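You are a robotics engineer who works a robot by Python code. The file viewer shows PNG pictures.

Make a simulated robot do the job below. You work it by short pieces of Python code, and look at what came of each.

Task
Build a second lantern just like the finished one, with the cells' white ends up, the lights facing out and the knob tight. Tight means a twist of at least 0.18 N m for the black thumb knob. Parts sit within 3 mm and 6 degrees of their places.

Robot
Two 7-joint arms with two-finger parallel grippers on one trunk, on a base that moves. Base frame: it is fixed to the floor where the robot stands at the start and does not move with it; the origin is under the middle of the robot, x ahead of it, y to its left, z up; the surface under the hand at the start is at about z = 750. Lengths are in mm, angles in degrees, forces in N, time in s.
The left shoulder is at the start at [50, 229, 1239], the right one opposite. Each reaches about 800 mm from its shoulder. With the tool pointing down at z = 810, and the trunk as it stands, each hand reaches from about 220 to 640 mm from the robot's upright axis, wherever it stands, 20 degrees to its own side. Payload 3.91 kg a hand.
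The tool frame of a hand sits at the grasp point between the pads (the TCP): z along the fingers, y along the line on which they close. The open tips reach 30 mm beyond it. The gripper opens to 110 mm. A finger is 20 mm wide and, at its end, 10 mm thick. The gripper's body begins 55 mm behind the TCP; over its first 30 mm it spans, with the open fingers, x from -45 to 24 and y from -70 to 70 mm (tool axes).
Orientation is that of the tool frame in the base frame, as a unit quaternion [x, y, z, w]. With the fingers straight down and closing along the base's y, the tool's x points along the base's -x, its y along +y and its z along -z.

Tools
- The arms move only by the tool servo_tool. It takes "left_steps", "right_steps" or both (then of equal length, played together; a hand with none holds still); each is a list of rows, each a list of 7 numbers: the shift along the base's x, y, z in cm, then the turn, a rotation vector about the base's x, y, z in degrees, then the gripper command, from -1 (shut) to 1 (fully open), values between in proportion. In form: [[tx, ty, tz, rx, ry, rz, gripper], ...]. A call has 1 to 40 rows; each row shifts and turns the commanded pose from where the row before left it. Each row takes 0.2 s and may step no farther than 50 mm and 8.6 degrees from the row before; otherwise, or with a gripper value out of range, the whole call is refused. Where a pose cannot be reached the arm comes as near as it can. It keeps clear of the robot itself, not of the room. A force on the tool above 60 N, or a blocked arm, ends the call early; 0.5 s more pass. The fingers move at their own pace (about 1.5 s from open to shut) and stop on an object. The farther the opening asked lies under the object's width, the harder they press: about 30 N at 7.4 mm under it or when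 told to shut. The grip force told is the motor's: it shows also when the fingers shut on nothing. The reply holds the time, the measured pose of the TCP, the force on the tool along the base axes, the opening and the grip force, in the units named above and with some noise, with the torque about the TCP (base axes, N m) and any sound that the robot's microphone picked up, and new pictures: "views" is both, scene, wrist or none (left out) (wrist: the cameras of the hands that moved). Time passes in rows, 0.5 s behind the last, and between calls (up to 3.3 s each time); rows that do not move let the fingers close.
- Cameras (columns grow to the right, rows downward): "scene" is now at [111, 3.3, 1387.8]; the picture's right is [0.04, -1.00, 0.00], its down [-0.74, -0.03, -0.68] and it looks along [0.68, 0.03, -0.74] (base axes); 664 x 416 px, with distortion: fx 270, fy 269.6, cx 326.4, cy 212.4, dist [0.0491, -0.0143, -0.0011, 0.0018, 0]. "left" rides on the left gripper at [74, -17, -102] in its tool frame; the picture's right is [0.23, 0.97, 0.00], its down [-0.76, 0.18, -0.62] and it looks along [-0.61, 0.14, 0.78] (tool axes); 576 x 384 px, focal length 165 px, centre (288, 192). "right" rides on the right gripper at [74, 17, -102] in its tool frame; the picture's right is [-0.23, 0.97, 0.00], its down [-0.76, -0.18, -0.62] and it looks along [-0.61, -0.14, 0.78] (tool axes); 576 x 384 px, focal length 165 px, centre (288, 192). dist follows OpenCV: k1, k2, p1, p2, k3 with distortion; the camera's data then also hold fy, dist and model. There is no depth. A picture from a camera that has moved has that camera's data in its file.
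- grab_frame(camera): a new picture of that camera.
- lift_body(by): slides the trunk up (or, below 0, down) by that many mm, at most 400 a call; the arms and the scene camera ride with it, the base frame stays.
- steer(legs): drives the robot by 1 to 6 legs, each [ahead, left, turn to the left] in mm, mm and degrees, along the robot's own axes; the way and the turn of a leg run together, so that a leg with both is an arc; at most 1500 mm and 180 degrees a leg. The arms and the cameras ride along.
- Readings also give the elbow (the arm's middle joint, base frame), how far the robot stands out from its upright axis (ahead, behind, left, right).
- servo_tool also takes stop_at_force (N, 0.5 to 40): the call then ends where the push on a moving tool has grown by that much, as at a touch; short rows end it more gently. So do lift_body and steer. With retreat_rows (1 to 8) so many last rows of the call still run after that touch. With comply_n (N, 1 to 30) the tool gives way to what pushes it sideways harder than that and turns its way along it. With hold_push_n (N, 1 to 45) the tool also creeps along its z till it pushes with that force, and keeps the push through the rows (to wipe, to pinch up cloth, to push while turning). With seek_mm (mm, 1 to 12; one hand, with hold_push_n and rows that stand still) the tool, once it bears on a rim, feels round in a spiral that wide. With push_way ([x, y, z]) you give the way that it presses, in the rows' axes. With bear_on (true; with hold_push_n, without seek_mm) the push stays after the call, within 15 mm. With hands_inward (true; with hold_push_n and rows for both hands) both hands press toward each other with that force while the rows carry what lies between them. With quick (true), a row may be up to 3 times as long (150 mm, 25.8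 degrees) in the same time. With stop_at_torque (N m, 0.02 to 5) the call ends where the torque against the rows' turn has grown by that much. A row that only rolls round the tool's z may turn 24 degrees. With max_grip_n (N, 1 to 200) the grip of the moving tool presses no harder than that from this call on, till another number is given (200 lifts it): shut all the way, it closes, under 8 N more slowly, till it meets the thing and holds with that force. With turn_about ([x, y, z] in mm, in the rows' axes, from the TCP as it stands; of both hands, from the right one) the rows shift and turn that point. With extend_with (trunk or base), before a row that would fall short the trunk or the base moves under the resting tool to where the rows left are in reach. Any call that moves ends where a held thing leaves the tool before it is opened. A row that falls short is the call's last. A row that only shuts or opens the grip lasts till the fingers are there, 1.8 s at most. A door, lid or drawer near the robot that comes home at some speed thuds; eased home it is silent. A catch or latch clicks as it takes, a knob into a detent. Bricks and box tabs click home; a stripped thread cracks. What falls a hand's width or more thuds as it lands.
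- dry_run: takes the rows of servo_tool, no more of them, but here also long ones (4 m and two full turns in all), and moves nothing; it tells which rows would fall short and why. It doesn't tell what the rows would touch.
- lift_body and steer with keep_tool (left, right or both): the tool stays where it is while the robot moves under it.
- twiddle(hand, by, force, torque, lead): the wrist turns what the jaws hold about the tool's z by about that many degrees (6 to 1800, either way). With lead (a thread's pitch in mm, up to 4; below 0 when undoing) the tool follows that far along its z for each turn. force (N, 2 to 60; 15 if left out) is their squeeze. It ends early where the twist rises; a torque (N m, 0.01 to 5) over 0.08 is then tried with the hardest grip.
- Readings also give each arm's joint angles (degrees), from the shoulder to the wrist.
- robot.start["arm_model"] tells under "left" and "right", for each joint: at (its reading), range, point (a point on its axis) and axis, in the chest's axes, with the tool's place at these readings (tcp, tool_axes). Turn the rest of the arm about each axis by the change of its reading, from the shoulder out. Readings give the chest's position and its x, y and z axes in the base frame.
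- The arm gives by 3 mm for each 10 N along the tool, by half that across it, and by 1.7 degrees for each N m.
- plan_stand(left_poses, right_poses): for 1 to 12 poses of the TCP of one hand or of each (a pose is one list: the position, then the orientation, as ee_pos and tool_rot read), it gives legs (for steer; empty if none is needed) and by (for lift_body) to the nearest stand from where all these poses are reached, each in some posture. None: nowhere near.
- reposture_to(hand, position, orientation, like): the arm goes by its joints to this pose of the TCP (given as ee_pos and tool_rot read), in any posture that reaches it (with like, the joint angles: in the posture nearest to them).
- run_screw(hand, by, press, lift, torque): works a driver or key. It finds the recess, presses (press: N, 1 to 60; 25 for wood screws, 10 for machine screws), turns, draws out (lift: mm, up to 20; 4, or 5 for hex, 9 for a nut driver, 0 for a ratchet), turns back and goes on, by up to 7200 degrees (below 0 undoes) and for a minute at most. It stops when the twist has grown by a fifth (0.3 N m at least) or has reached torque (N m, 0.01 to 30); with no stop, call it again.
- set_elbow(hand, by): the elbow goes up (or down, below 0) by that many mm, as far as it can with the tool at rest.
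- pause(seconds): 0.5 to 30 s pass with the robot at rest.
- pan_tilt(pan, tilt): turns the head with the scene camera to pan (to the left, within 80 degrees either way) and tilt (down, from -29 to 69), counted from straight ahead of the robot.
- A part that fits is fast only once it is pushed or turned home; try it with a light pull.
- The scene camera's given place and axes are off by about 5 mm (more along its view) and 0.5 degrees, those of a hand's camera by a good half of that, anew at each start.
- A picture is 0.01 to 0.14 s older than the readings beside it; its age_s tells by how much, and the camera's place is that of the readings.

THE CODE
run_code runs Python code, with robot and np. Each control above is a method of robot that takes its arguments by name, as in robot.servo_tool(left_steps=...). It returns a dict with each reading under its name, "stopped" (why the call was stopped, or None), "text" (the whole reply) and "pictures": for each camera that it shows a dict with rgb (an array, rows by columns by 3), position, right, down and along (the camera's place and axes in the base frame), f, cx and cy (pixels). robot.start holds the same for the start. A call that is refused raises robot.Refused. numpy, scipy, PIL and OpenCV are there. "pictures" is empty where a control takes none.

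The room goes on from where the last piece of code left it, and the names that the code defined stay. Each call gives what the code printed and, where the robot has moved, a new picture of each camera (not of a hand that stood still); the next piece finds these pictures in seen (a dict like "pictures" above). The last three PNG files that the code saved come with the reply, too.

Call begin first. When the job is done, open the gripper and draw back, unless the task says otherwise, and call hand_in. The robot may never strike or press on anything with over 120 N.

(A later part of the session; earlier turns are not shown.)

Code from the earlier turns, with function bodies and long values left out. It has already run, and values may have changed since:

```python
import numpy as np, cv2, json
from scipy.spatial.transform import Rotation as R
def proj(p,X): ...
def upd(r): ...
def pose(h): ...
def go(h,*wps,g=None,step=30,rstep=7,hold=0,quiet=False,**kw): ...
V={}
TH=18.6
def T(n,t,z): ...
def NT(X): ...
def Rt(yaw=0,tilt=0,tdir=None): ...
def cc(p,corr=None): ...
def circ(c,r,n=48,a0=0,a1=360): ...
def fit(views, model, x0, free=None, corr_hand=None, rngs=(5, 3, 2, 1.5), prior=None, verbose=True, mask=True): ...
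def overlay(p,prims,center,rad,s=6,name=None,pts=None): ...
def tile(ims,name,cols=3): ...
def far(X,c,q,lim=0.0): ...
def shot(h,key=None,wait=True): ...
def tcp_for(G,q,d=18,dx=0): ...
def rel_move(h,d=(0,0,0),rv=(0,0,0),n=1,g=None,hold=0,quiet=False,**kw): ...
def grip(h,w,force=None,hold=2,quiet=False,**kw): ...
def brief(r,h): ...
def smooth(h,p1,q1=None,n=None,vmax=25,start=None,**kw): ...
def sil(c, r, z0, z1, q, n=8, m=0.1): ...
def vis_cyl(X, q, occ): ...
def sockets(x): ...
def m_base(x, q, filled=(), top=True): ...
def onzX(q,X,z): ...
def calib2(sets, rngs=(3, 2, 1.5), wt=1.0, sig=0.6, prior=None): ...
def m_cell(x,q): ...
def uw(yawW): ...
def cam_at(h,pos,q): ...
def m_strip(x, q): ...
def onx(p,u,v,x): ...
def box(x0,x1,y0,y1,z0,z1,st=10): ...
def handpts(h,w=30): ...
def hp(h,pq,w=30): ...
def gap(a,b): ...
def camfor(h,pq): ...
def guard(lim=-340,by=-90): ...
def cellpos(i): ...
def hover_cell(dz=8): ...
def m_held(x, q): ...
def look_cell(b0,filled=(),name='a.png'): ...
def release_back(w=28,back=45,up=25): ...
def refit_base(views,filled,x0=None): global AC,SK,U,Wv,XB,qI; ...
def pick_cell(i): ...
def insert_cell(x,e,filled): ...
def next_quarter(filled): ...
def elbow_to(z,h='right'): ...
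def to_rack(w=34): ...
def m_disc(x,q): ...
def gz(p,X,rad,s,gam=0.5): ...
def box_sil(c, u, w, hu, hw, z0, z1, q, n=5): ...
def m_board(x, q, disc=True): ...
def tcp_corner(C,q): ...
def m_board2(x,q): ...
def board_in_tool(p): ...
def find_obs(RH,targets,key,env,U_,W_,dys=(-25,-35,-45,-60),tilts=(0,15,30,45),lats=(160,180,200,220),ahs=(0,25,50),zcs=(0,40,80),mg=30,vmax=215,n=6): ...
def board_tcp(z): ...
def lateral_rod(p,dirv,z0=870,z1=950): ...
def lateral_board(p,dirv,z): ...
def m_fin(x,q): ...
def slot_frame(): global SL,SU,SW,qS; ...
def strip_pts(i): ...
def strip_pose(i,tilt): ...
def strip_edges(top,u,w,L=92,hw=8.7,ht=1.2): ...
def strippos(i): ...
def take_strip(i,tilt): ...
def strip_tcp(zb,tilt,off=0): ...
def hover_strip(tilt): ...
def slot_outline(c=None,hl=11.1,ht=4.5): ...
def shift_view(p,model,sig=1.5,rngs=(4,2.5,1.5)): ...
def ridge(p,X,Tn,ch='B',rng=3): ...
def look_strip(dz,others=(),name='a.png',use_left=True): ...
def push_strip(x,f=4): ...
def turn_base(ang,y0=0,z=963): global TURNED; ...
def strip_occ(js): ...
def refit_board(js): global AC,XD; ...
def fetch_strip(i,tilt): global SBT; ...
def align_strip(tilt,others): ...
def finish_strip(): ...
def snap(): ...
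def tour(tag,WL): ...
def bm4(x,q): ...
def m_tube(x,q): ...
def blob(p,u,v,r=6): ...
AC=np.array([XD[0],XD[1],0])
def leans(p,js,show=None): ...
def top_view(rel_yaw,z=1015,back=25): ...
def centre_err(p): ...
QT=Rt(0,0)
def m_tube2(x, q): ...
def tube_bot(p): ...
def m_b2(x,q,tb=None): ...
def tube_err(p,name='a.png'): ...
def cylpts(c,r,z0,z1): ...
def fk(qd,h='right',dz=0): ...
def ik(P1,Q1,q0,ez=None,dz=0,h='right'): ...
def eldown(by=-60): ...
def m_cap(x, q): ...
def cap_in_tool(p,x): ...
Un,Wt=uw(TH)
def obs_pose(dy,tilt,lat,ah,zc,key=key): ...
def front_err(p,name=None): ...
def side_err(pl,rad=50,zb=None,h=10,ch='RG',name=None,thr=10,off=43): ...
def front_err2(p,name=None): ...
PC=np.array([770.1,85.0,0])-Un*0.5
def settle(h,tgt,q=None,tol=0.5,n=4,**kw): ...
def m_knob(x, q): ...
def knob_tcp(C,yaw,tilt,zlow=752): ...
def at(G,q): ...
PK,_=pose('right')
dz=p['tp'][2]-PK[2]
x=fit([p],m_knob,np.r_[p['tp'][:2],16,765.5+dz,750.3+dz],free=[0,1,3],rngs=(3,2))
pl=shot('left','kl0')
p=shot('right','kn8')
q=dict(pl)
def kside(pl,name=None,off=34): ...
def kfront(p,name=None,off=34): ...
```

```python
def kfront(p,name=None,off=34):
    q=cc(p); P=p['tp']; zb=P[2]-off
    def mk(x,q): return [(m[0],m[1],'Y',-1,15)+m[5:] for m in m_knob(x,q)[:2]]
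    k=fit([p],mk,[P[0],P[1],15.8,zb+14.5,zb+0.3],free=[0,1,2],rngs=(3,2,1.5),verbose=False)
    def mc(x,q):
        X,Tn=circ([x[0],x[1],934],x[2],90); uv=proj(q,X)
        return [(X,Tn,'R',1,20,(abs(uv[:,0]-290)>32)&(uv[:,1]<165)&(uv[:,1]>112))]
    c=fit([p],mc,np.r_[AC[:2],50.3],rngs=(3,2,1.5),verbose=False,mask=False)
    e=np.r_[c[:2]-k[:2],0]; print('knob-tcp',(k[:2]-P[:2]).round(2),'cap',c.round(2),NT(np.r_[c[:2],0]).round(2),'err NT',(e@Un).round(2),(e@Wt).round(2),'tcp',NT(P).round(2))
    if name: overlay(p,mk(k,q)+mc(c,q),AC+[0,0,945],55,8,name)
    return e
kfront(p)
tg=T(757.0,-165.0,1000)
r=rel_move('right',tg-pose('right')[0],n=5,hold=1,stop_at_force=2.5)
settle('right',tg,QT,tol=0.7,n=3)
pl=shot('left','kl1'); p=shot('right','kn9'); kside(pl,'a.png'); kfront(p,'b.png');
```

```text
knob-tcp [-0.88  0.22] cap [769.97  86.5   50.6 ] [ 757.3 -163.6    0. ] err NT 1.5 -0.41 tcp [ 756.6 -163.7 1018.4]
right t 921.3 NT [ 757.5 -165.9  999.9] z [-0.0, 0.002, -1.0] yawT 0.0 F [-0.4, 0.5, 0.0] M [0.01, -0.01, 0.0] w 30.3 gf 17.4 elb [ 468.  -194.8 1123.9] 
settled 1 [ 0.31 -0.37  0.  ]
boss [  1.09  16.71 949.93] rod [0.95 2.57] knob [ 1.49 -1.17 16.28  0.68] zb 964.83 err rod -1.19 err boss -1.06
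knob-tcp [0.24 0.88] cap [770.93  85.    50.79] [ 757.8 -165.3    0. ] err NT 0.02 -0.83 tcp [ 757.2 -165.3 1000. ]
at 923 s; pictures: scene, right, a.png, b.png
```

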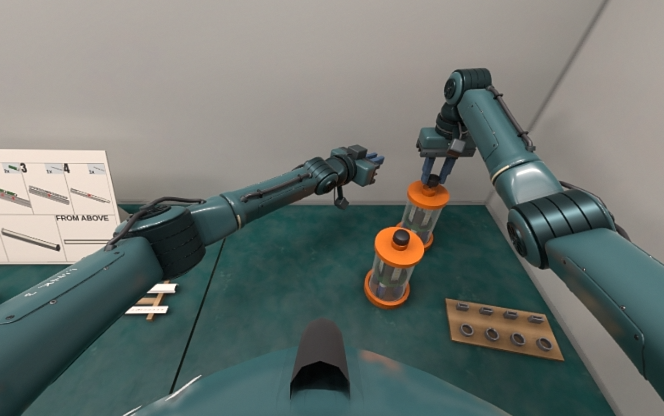

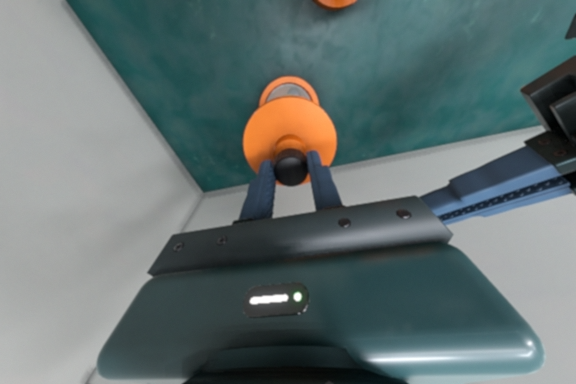

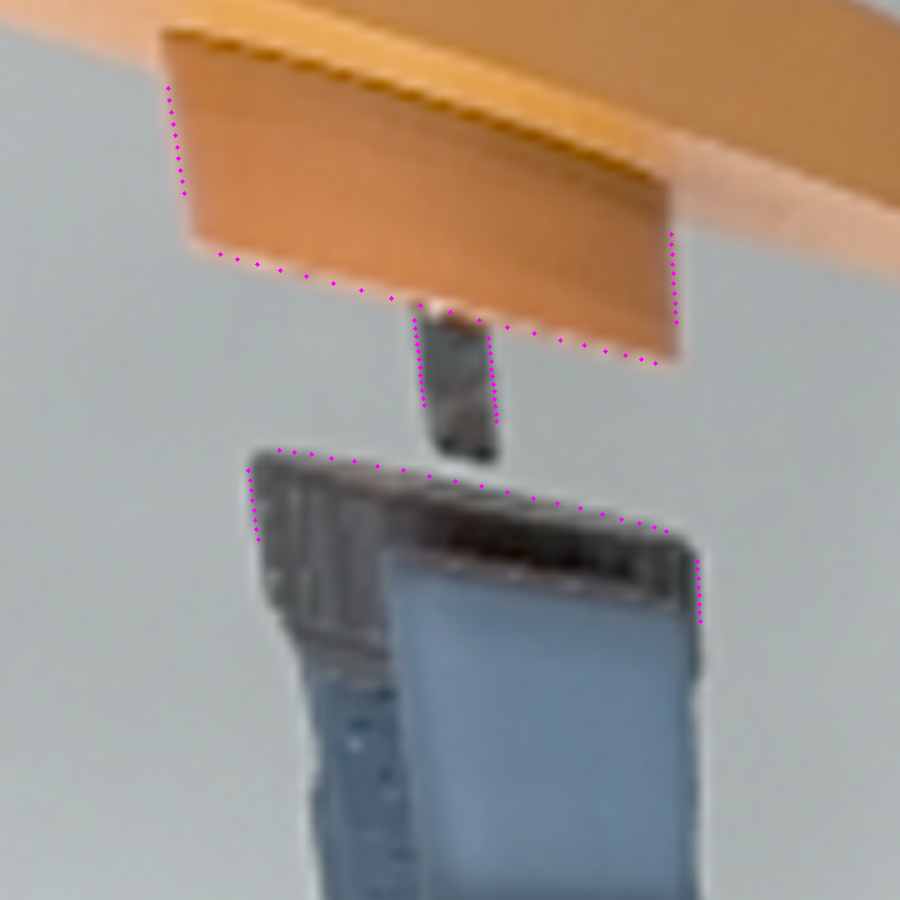

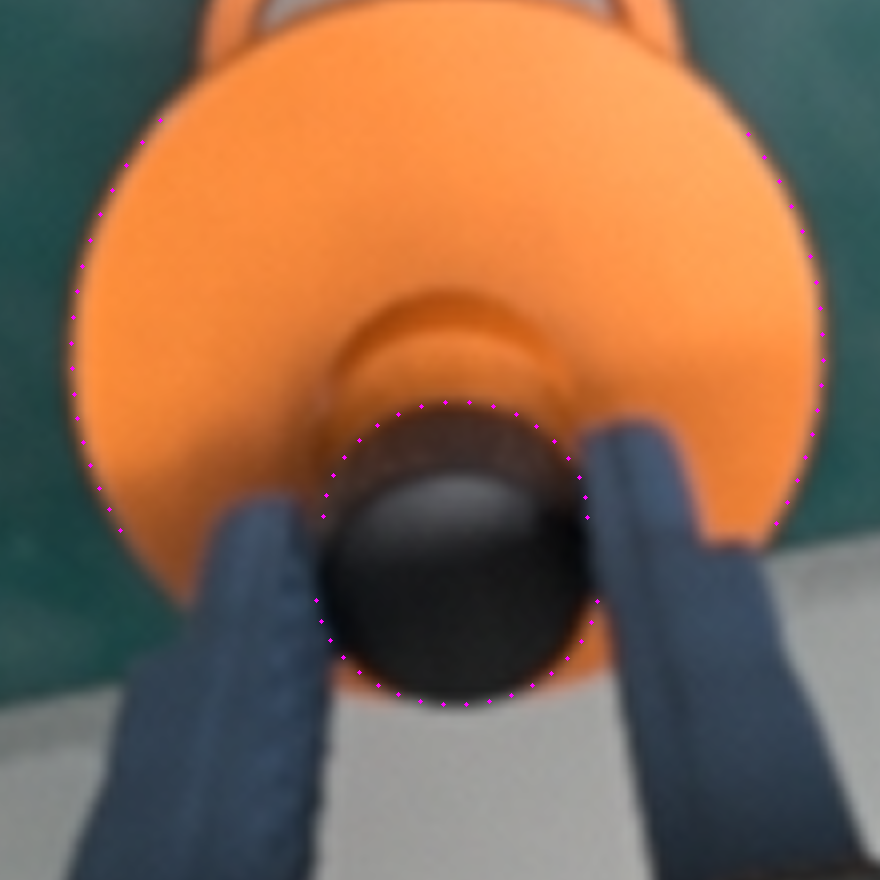

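```python
def kerr(names=(None,None)):
    pl=shot('left'); p=shot('right'); el,l=kside(pl,names[0]); e=kfront(p,names[1]); et=e@Wt
    en=(el-(l@Wt)*et)/(l@Un); print('=> en,et',round(en,2),round(et,2)); return Un*en+Wt*et
e=-Un*1.0-Wt*0.7
for k in range(3):
    r=rel_move('right',e,n=1,hold=2,quiet=True)
    e=kerr(('a.png','b.png'))
    if np.linalg.norm(e)<0.5: break
    e=e*0.8
```

```text
boss [  1.13  16.69 949.94] rod [1.   2.57] knob [ 1.48  0.74 16.29  0.44] zb 964.84 err rod -0.06 err boss 0.07
knob-tcp [0.19 1.32] cap [769.89  85.54  50.44] [ 757.  -164.5    0. ] err NT 0.03 0.43 tcp [ 756.3 -166.1  998.1]
=> en,et -0.15 0.43
at 925 s; pictures: scene, a.png, b.png
```

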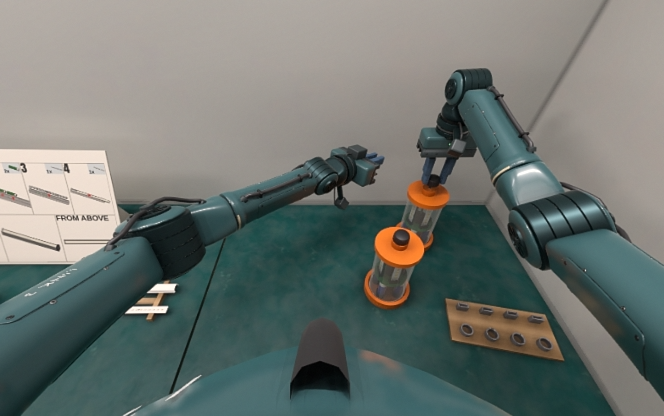

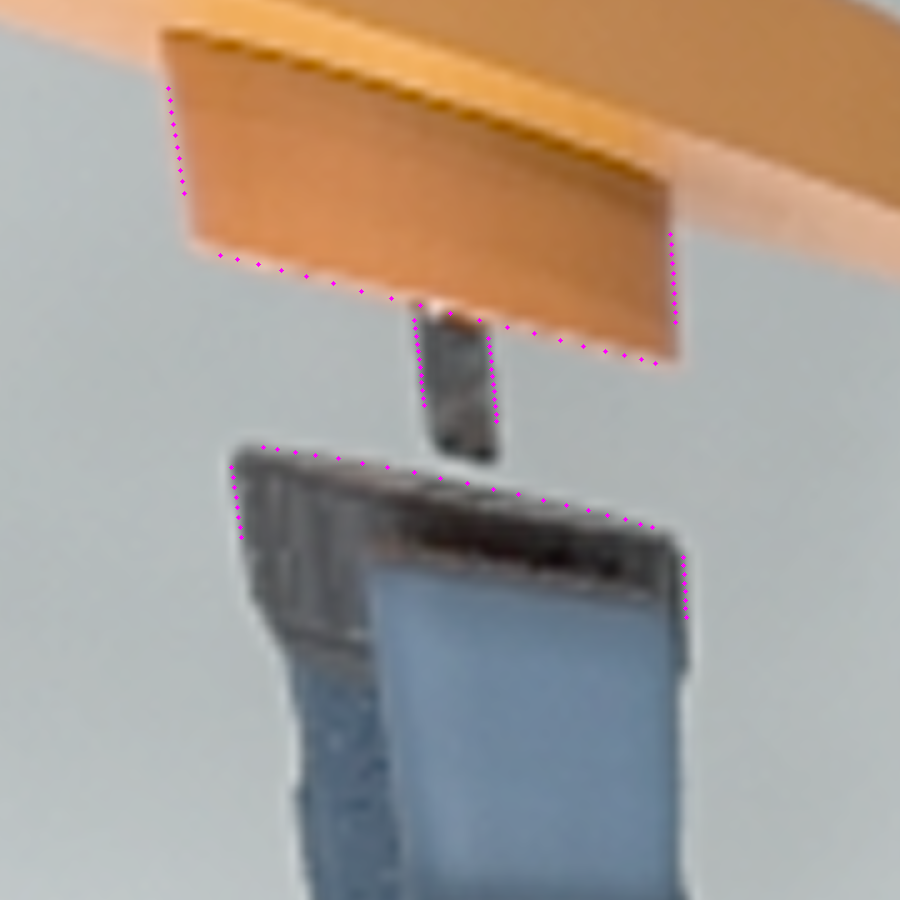

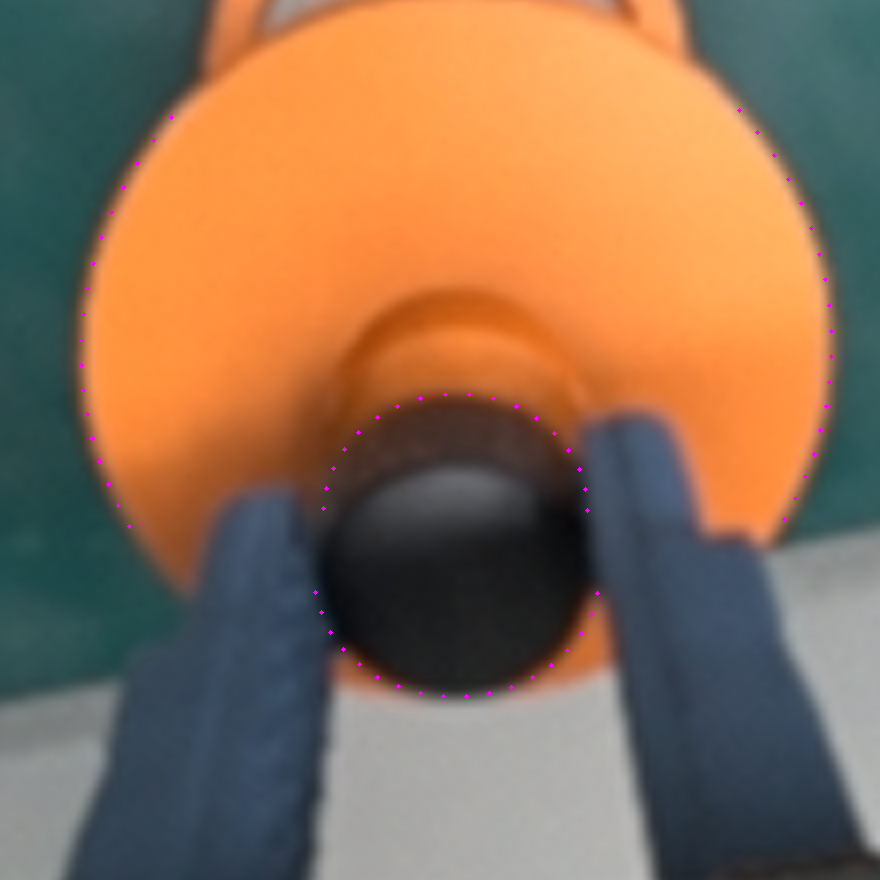

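```python
r=rel_move('right',Wt*0.3+[0,0,-1],n=1,hold=0,quiet=True)
r=rel_move('right',[0,0,-10],n=12,stop_at_force=3)
r=upd(robot.pause(seconds=0.8)); brief(r,'right')
e=kerr(('a.png',None))
LH=hp('left',pose('left'),12)
print([(y,round(min(gap(LH,hp('right',(AC+[0,0,z],Rt(y,0)),42)) for z in (983,997)))) for y in range(-180,181,20)])
print(max(max(NT(a)[0] for a in hp('right',(AC+[0,0,990],Rt(y,0)),42)) for y in range(-180,181,20)))
print(r['right_joint angles'])
```

```text
right t 927.0 NT [ 756.5 -166.5  995.6] z [-0.0, 0.002, -1.0] yawT 0.0 F [0.0, 0.4, 0.3] M [0.0, 0.0, 0.04] w 30.3 gf 17.5 elb [ 462.9 -196.7 1124. ] STOP stopped in row 7 (right hand): the force on the tool changed by as much as was asked; the commanded pose now lies on the row's line, as far along as the tool got
right t 927.8 NT [ 756.6 -166.5  995.8] z [-0.0, 0.002, -1.0] yawT 0.0 F [-0.9, 1.0, 0.7] M [0.0, 0.01, 0.02] w 30.3 gf 17.3 elb [ 462.9 -196.7 1124. ] 
boss [  1.06  16.7  949.93] rod [0.94 2.56] knob [ 1.33 -1.01 16.33  0.71] zb 960.79 err rod -0.11 err boss 0.0
knob-tcp [-0.34  0.65] cap [770.92  84.51  50.79] [ 757.6 -165.8    0. ] err NT 1.15 0.1 tcp [ 756.6 -166.6  995.8]
=> en,et -0.14 0.1
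[(-180, 54), (-160, 56), (-140, 49), (-120, 62), (-100, 45), (-80, 27), (-60, 23), (-40, 39), (-20, 50), (0, 54), (20, 56), (40, 44), (60, 50), (80, 71), (100, 67), (120, 58), (140, 55), (160, 43), (180, 54)]
869.8
[66.3, 13.0, -25.0, 43.9, 29.4, -105.4, 7.4]
at 929 s; pictures: scene, right, a.png
```

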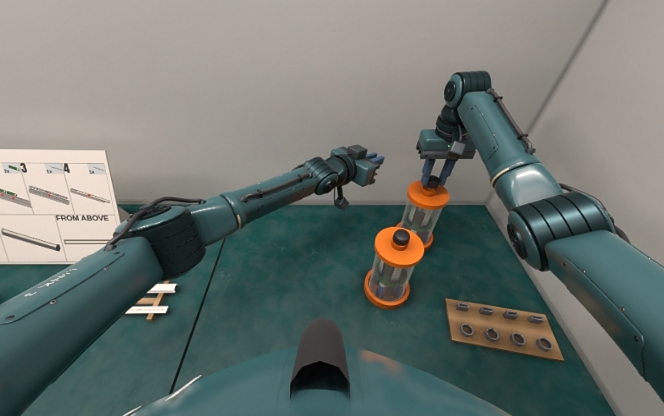

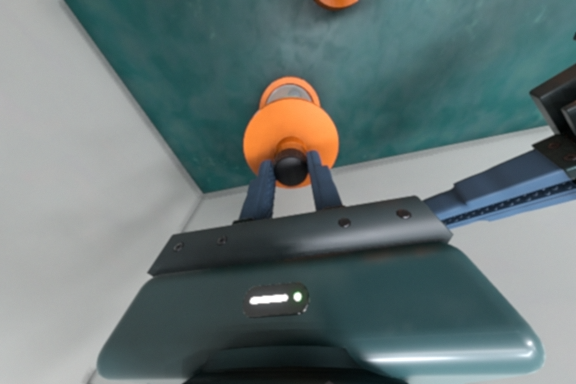

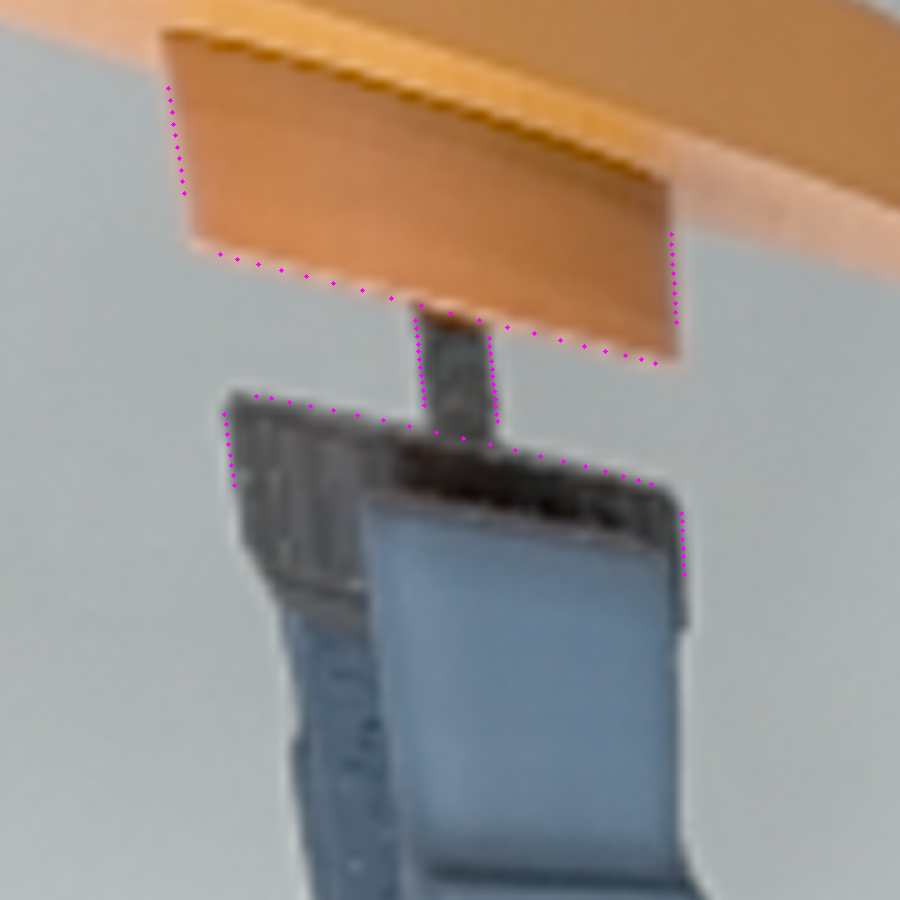

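```python
r=rel_move('right',[0,0,6],n=3,hold=1)
r=rel_move('left',Wt*14-Un*6,n=2,hold=2)
LH=hp('left',pose('left'),12)
print(min(gap(LH,hp('right',(AC+[0,0,z],Rt(y,0)),42)) for z in (983,997) for y in range(-180,181,10)))
def klat(pl,zb,name=None):
    q=cc(pl); v=(AC-q['position'])*[1,1,0]; v/=np.linalg.norm(v); l=np.array([-v[1],v[0],0])
    def mb(x,q):
        c=AC+l*x[0]; out=[(X,Tn,'RB',0,15) for X,Tn in sil(c,x[1],938,947,q,10)]
        cz=c+[0,0,x[2]]; X,Tn=circ(cz,x[1],48); out.append((X,Tn,'RB',0,15,far(X,cz,q,0.3)))
        return out
    b=fit([pl],mb,[1,16.7,950],rngs=(3,2,1.5),mask=False,verbose=False)
    def mk(x,q):
        c=AC+l*x[0]; cz=c+[0,0,x[1]]
        out=[(X,Tn,'Y',0,10) for X,Tn in sil(c,x[2],x[1]+1,x[1]+3,q,8)]
        X,Tn=circ(cz,x[2]-0.7,48); out.append((X,Tn,'Y',0,10,far(X,cz,q,0.3)&(abs((X-cz)@l)>5)))
        return out
    k=fit([pl],mk,[b[0],zb+b[2]-950,16.2],rngs=(4,2.5,1.5),mask=False,verbose=False)
    if name is not None:
        qq=dict(pl); qq['rgb']=np.clip(255*(pl['rgb']/255.)**0.6,0,255).astype(np.uint8)
        name.append(overlay(qq,mb(b,q)+mk(k,q),AC+[0,0,962],36,6))
    return round(k[0]-b[0],2),round(k[1]-b[2],2),round(k[2],2),b.round(2),l
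def roll(a,h='right',hold=1,step=15,**kw):
    n=int(np.ceil(abs(a)/step)); Q=pose(h)[1]
    return rel_move(h,rv=[0,0,a],n=n,hold=hold,**kw)
ims=[]; orb=[]; yw=0
for y in (0,80,160,80,0):
    if y!=yw: r=roll(y-yw,step=8); yw=y
    pl=shot('left'); o=klat(pl,966.8,ims); print(y,o[:4],r['right_joint angles']); orb.append((y,o[0]))
    if r['stopped']: break
tile(ims,'a.png',3)
```

```text
right t 929.9 NT [ 755.1 -165.2 1001.3] z [-0.0, 0.002, -1.0] yawT 0.0 F [0.6, -0.3, -0.2] M [-0.03, 0.02, 0.0] w 30.3 gf 17.5 elb [ 464.  -193.5 1121.4] 
left t 931.0 NT [802.1  -7.5 998.2] z [0.867, -0.427, -0.259] yawT -44.8 F [-0.6, 0.0, -0.2] M [0.01, 0.02, 0.02] w 11.6 gf 0.1 elb [ 455.1  327.  1090.3] 
34.150459177884294
0 (np.float64(-0.92), np.float64(16.91), np.float64(16.18), array([  1.39,  16.65, 949.41])) [66.5, 13.2, -24.9, 44.7, 29.5, -106.4, 7.6]
right t 933.9 NT [ 755.4 -165.2 1001.2] z [-0.004, -0.002, -1.0] yawT 80.2 F [0.6, 0.3, -0.7] M [-0.01, 0.03, 0.02] w 30.3 gf 16.7 elb [ 463.7 -210.7 1134.5] 
80 (np.float64(-1.53), np.float64(16.91), np.float64(16.34), array([  1.53,  16.68, 949.2 ])) [68.9, 16.5, -35.7, 44.2, 40.2, -104.1, -69.1]
right t 936.8 NT [ 754.4 -165.2  999.3] z [-0.0, -0.006, -1.0] yawT 160.5 F [0.7, 0.2, -0.4] M [0.0, -0.01, -0.04] w 30.3 gf 17.0 elb [ 463.2 -220.4 1141.7] 
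160 (np.float64(-2.93), np.float64(16.53), np.float64(16.3), array([  1.4 ,  16.65, 949.37])) [71.0, 19.1, -45.0, 44.6, 49.1, -101.6, -146.5]
right t 939.8 NT [ 754.7 -165.8 1000.9] z [-0.002, 0.001, -1.0] yawT 80.0 F [-0.1, 0.0, 0.0] M [0.02, 0.0, 0.0] w 30.3 gf 17.1 elb [ 461.3 -209.3 1132.1] 
80 (np.float64(-1.47), np.float64(17.25), np.float64(16.39), array([  1.3 ,  16.68, 949.19])) [68.4, 16.2, -34.1, 44.5, 38.9, -104.4, -69.3]
right t 942.7 NT [ 755.8 -166.1  999.3] z [0.004, 0.003, -1.0] yawT 0.2 F [0.5, 0.0, 0.0] M [0.0, -0.01, 0.01] w 30.3 gf 17.0 elb [ 461.  -192.5 1122.4] 
0 (np.float64(-0.51), np.float64(16.38), np.float64(16.36), array([  1.51,  16.64, 949.22])) [66.3, 12.9, -24.3, 44.7, 28.7, -106.3, 7.4]
at 943 s; pictures: scene, right, left, a.png
```

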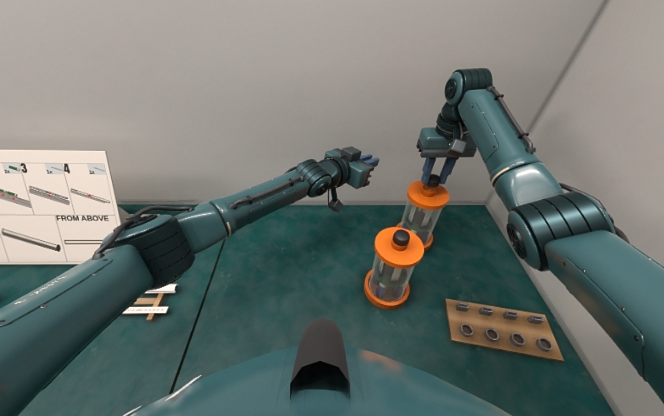

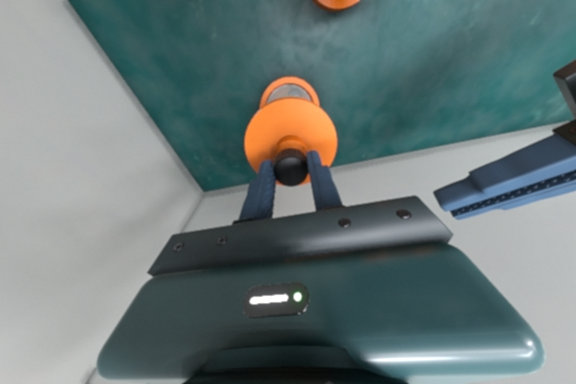

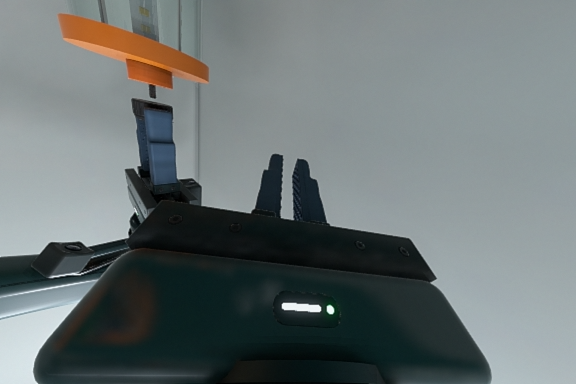

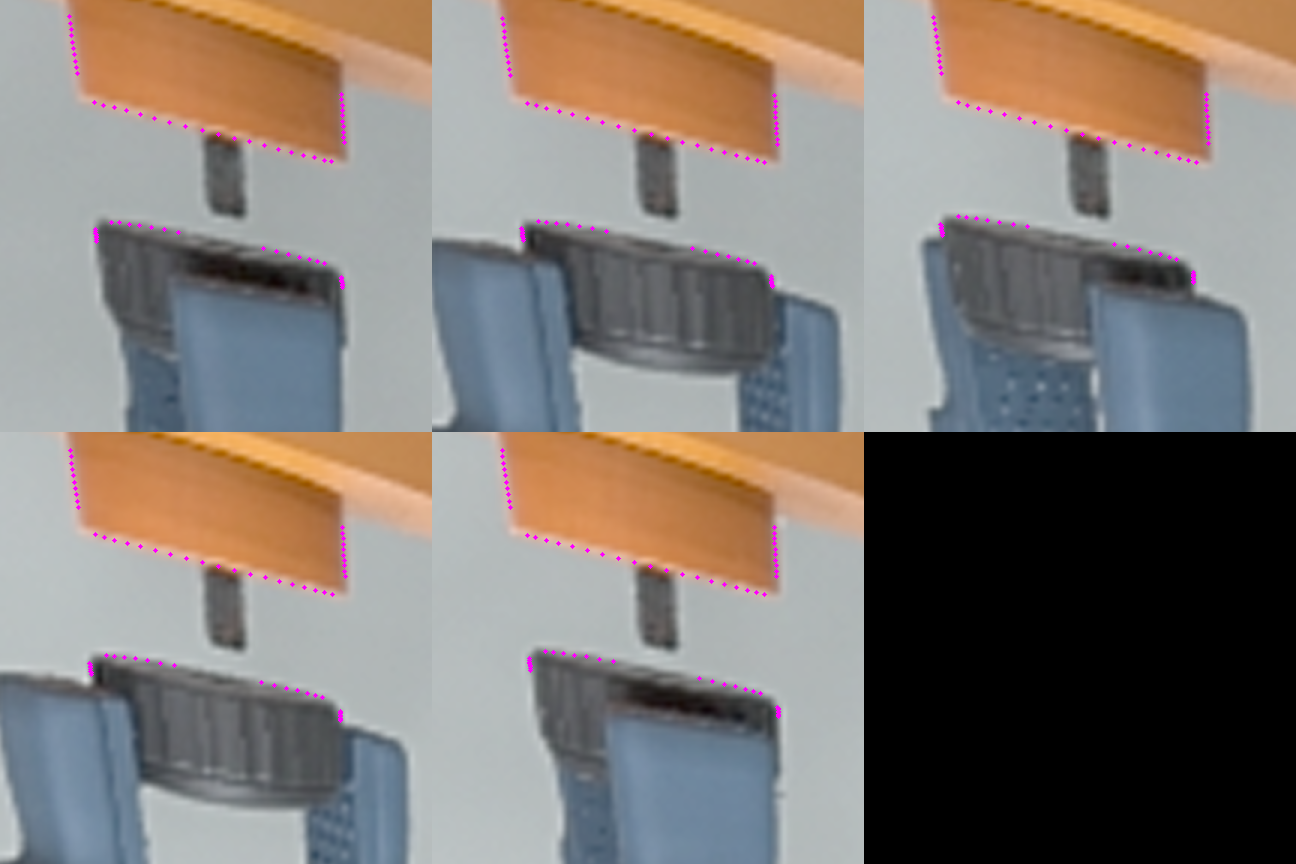

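```python
ECC=np.array([-1.2,0.0,0.0])
yw=0.0
def ecc_w(): return [float(a) for a in Rt(yw,0).apply(ECC)]
r=rel_move('right',Un*0.5,n=1,hold=1,quiet=True)
r=roll(155,step=8,turn_about=ecc_w()); yw=155
def kerr2(zb,names=None):
    pl=shot('left'); p=shot('right'); o=klat(pl,zb,names); l=o[4]
    e=kfront(p,None,off=p['tp'][2]-zb)
    ry=Rt(yw,0).apply([0,1,0]); rr=cc(p)['right']*[1,1,0]; rr/=np.linalg.norm(rr)
    A=np.array([l[:2],rr[:2]]); s=np.linalg.solve(A,[-o[0],e@rr])
    print('left',o[:3],'right lateral',round(e@rr,2),'=> n,t',(np.r_[s,0]@Un).round(2),(np.r_[s,0]@Wt).round(2),'cond',round(abs(np.linalg.det(A)),2))
    V['kl']=pl; V['kr']=p
    return np.r_[s,0]
ims=[]; e=kerr2(966.6,ims); tile(ims,'a.png',1); kfront(V['kr'],'b.png');
```

```text
right t 948.1 NT [ 758.5 -164.6 1001. ] z [-0.0, -0.008, -1.0] yawT 155.2 F [-0.7, 0.7, -0.6] M [-0.01, 0.0, 0.03] w 30.3 gf 17.4 elb [ 467.2 -218.8 1144.9] 
knob-tcp [-1.08  0.21] cap [770.35  86.93  50.43] [ 757.8 -163.3    0. ] err NT 0.29 0.45 tcp [ 758.5 -164.3 1001. ]
left (np.float64(-1.0), np.float64(17.0), np.float64(16.12)) right lateral -0.53 => n,t 1.06 -0.16 cond 0.63
knob-tcp [-0.85  0.13] cap [770.35  86.93  50.43] [ 757.8 -163.3    0. ] err NT 0.09 0.6 tcp [ 758.5 -164.3 1001. ]
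at 949 s; pictures: scene, right, a.png, b.png
```

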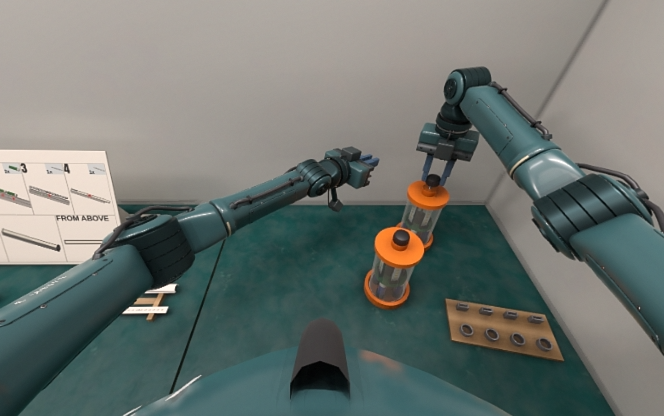

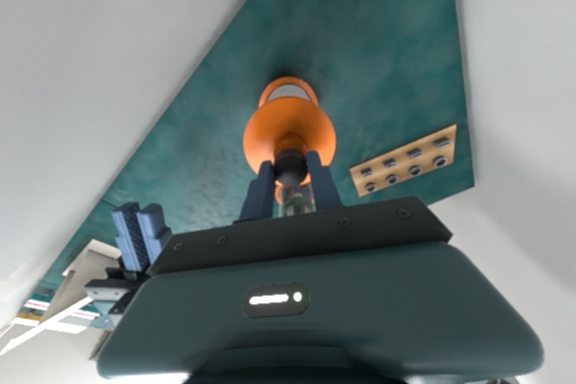

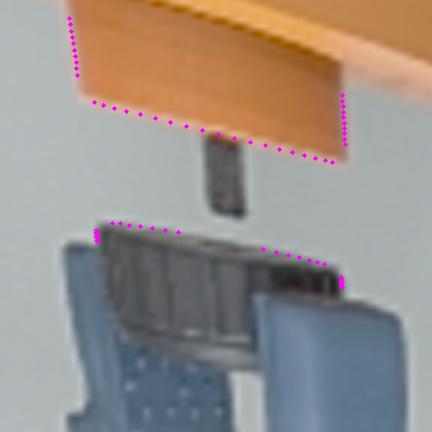

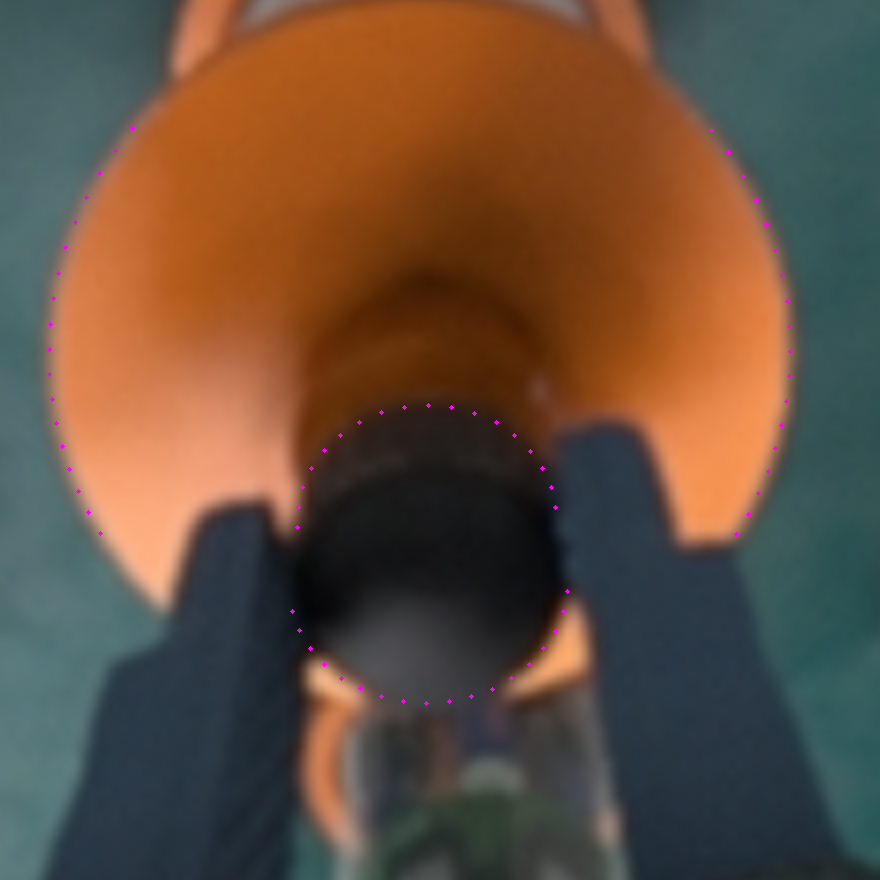

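```python
r=rel_move('right',e*0.9,n=1,hold=2,quiet=True)
e=kerr2(966.6)
if np.linalg.norm(e)>0.5:
    r=rel_move('right',e*0.8,n=1,hold=2,quiet=True); e=kerr2(966.6)
r=rel_move('right',[0,0,-10],n=12,stop_at_force=3)
ims=[]; pl=shot('left'); print(klat(pl,960.8,ims)[:4])
def screw_stroke(a,push=3,step=6,**kw):
    global yw
    n=int(np.ceil(abs(a)/step))
    r=rel_move('right',rv=[0,0,a],n=n,hold=0,hold_push_n=push,**kw)
    P,Q=pose('right'); xx=Q.apply([-1,0,0]); y=np.degrees(np.arctan2(xx[1],xx[0]))-TH; yw=yw+a+((y-(yw+a)+180)%360-180)
    print('yw',round(yw,1),r['right_joint angles'][-1],[l for l in r['text'].split('\n') if any(k in l for k in ('sound','push','heard','stopped'))])
    return r
r=screw_stroke(-100,turn_about=ecc_w(),stop_at_torque=0.15)
pl=shot('left'); print(klat(pl,960.5,ims)[:4])
tile(ims,'a.png',2)
```

```text
knob-tcp [-0.89 -0.09] cap [770.19  85.93  50.44] [ 757.4 -164.2    0. ] err NT -0.77 0.6 tcp [ 759.  -165.  1001.6]
left (np.float64(-0.06), np.float64(16.85), np.float64(16.21)) right lateral 0.01 => n,t 0.08 -0.07 cond 0.63
right t 953.4 NT [ 759.2 -166.   995.3] z [-0.0, -0.006, -1.0] yawT 155.0 F [-0.2, 0.2, 1.0] M [0.01, 0.0, -0.01] w 30.3 gf 17.5 elb [ 465.3 -213.1 1142.3] STOP stopped in row 11 (right hand): the force on the tool changed by as much as was asked; the commanded pose now lies on the row's line, as far along as the tool got
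(np.float64(0.47), np.float64(11.07), np.float64(16.3), array([  1.48,  16.72, 949.41]))
right t 957.7 NT [ 757.9 -167.3  989.3] z [-0.007, 0.002, -1.0] yawT 55.0 F [-3.7, 0.4, 4.2] M [-0.03, 0.07, 0.06] w 30.3 gf 17.3 elb [ 465.4 -199.  1127.7] 
yw 55.0 -46.5 []
(np.float64(-4.86), np.float64(8.95), np.float64(20.92), array([  1.94,  16.59, 949.31]))
at 958 s; pictures: scene, right, a.png
```

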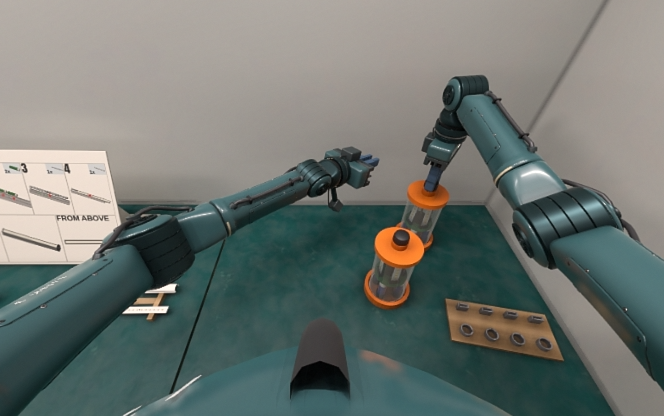

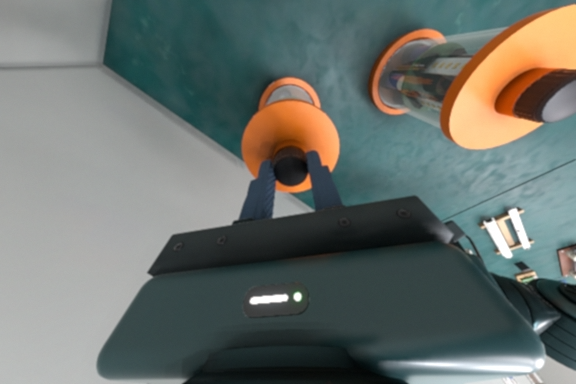

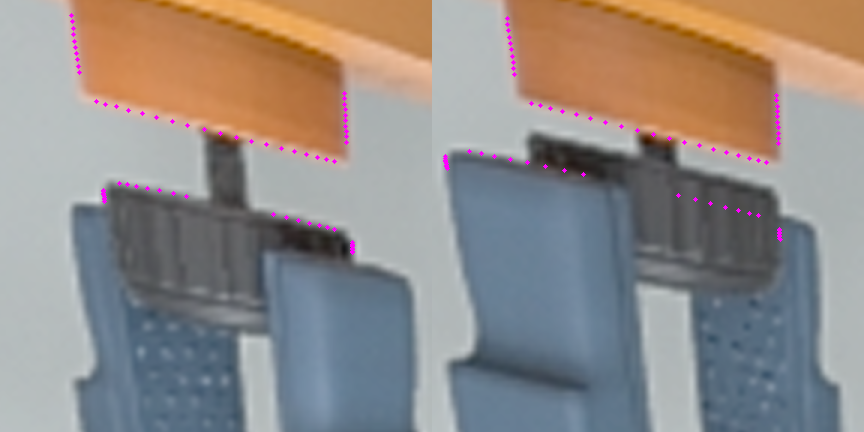

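```python
def state(zb,ims=None,wait=0.8):
    r=upd(robot.pause(seconds=wait)); F=np.array(r['right_ft_force'])
    pl=shot('left'); o=klat(pl,zb,ims); V['kl']=pl
    print('F nt z',(F@Un).round(2),(F@Wt).round(2),F[2],'M',r['right_moment'],'knob lat/gap/R',[float(a) for a in o[:3]],'boss',o[3],'tcp',NT(r['right_ee_pos']).round(1))
    return F,o
ims=[]
F,o=state(954.3,ims)
r=rel_move('right',F*[1,1,0]*0.18,n=1,hold=1,quiet=True)
F,o=state(954.3,ims)
tile(ims,'a.png',2)
```

```text
F nt z -3.22 2.35 2.4 M [-0.01, 0.05, 0.02] knob lat/gap/R [-0.03, 4.0, 16.19] boss [  1.98  16.57 949.29] tcp [ 758.  -167.2  989.3]
F nt z -2.81 1.68 2.7 M [-0.02, -0.03, -0.03] knob lat/gap/R [-0.1, 4.08, 16.18] boss [  1.53  16.57 949.05] tcp [ 756.7 -165.4  987.6]
at 961 s; pictures: scene, a.png
```

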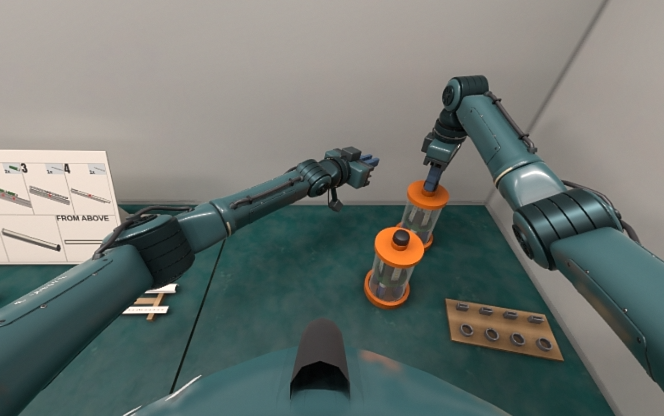

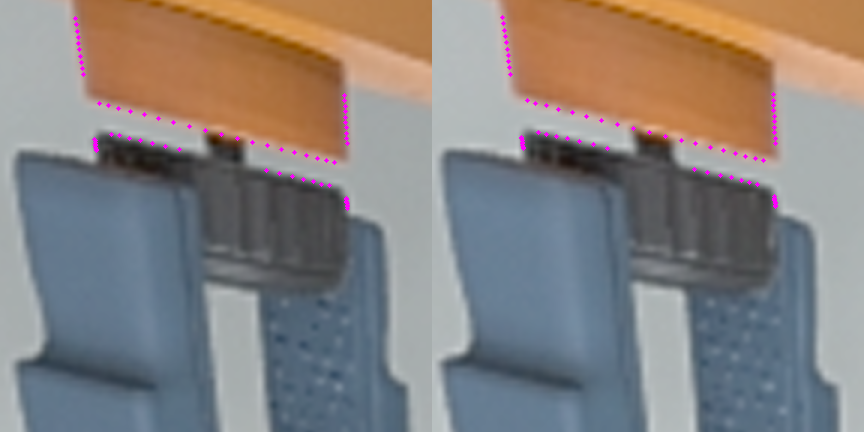

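```python
def ease(n=6,tol=1.0,gain=0.14):
    for k in range(n):
        r=upd(robot.pause(seconds=1.0)); F=np.array(r['right_ft_force'])
        print('  F',(F@Un).round(2),(F@Wt).round(2),F[2],r['right_moment'])
        if np.hypot(*F[:2])<tol: break
        d=F*[1,1,0]*gain; d*=min(1,0.5/np.linalg.norm(d))
        rel_move('right',d,n=1,hold=0,quiet=True)
    return F
ease()
F,o=state(953.5)
```

```text
F -3.38 1.56 2.7 [-0.05, -0.03, 0.01]
  F -3.6 1.21 1.9 [-0.02, -0.02, 0.02]
  F -1.93 0.86 3.2 [-0.01, -0.02, 0.01]
  F -2.15 0.83 3.2 [0.0, 0.01, 0.02]
  F 1.17 0.98 2.7 [0.01, 0.0, -0.03]
  F 2.06 0.15 3.3 [-0.03, -0.02, 0.02]
F nt z -0.44 -0.06 2.3 M [-0.01, -0.09, -0.02] knob lat/gap/R [-0.08, 4.05, 16.23] boss [  1.35  16.6  949.06] tcp [ 756.4 -165.3  987.5]
at 971 s; pictures: scene
```

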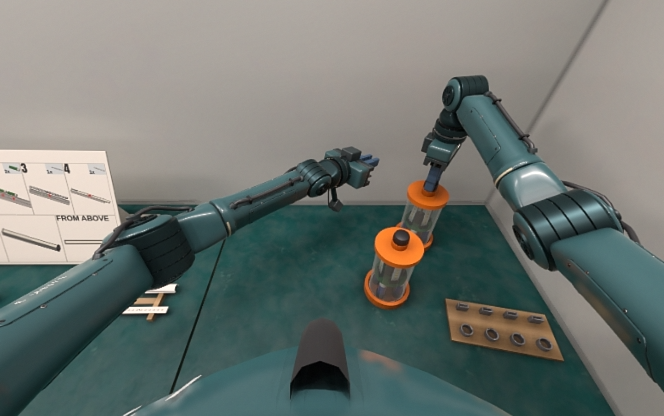

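```python
r=grip('right',39,hold=3)
ims=[]; F,o=state(953.3,ims)
r=rel_move('right',np.array(ecc_w())+[0,0,0.6],n=1,hold=1,quiet=True)
F0,o=state(953.3,ims,wait=1.5)
r=grip('right',0,force=12,hold=5)
F,o=state(953.3,ims)
tile(ims,'a.png',3)
```

```text
right t 971.7 NT [ 757.1 -165.3  987.4] z [-0.003, 0.0, -1.0] yawT 55.1 F [0.8, -0.2, 0.0] M [-0.02, 0.0, 0.02] w 39.4 gf 0.0 elb [ 459.3 -200.8 1124.5] 
F nt z -0.66 0.22 -0.4 M [-0.01, 0.0, 0.0] knob lat/gap/R [-0.11, 4.06, 16.32] boss [  0.75  16.62 948.87] tcp [ 757.1 -165.2  987.4]
F nt z -0.29 -0.22 0.0 M [0.01, -0.01, 0.02] knob lat/gap/R [-0.1, 4.05, 16.31] boss [  0.63  16.61 949.05] tcp [ 757.  -164.8  987.4]
right t 977.5 NT [ 757.4 -165.1  987.3] z [-0.001, 0.002, -1.0] yawT 55.1 F [-0.2, 0.7, -0.1] M [0.01, 0.03, 0.03] w 30.7 gf 11.9 elb [ 460.7 -200.9 1124.1] 
F nt z 1.26 -0.0 -0.3 M [0.03, -0.01, -0.01] knob lat/gap/R [-0.06, 4.09, 16.37] boss [  0.85  16.66 949.4 ] tcp [ 757.4 -165.1  987.3]
at 979 s; pictures: scene, a.png
```

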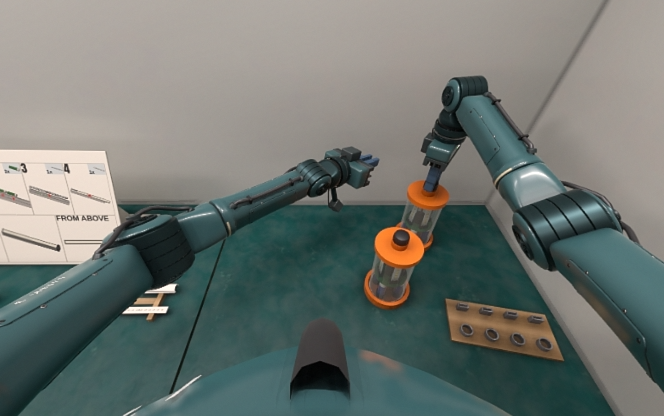

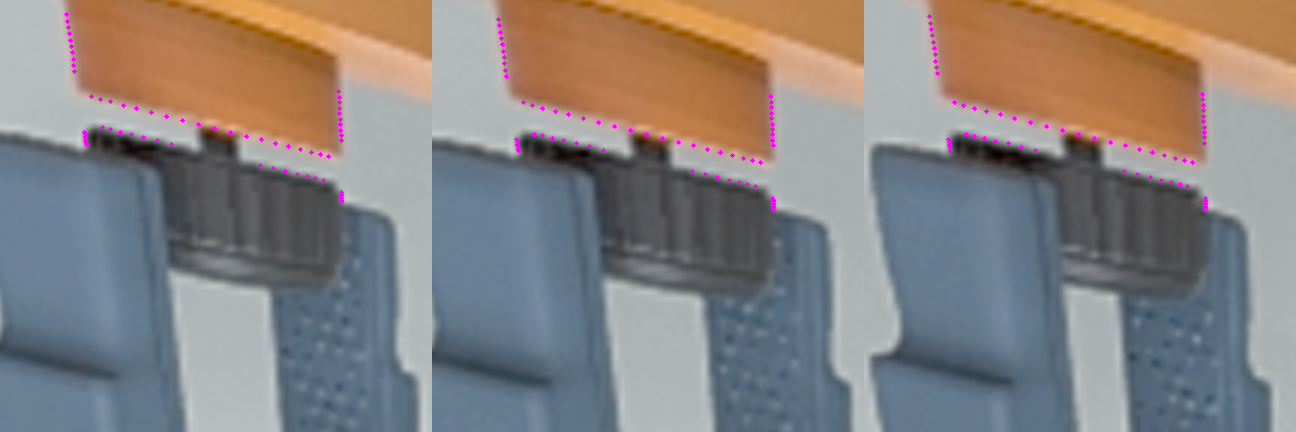

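```python
ims=[]
r=screw_stroke(-90,push=3,stop_at_torque=0.15)
F,o=state(953.1,ims)
if np.hypot(*F[:2])<2.5:
    r=screw_stroke(-90,push=3,stop_at_torque=0.15)
    F,o=state(952.8,ims)
tile(ims,'a.png',2)
```

```text
right t 982.2 NT [ 757.2 -164.6  987.1] z [0.002, 0.002, -1.0] yawT -34.8 F [0.4, -1.2, 2.8] M [-0.04, 0.0, 0.02] w 30.7 gf 11.5 elb [ 464.6 -178.  1112.1] 
yw -34.8 39.0 []
F nt z -0.0 -0.32 2.3 M [0.0, 0.02, -0.02] knob lat/gap/R [-0.09, 3.84, 16.25] boss [  0.67  16.65 949.6 ] tcp [ 757.2 -164.6  987.1]
right t 987.0 NT [ 756.8 -164.3  987.3] z [0.002, -0.003, -1.0] yawT -124.7 F [4.1, 1.5, 1.7] M [0.01, -0.02, 0.01] w 30.7 gf 11.7 elb [ 467.5 -156.3 1104.7] 
yw -124.7 122.6 []
F nt z 1.8 0.03 2.8 M [-0.03, 0.08, 0.0] knob lat/gap/R [-0.05, 3.6, 16.41] boss [  0.59  16.67 949.44] tcp [ 757.1 -164.2  987.3]
at 988 s; pictures: scene, right, a.png
```

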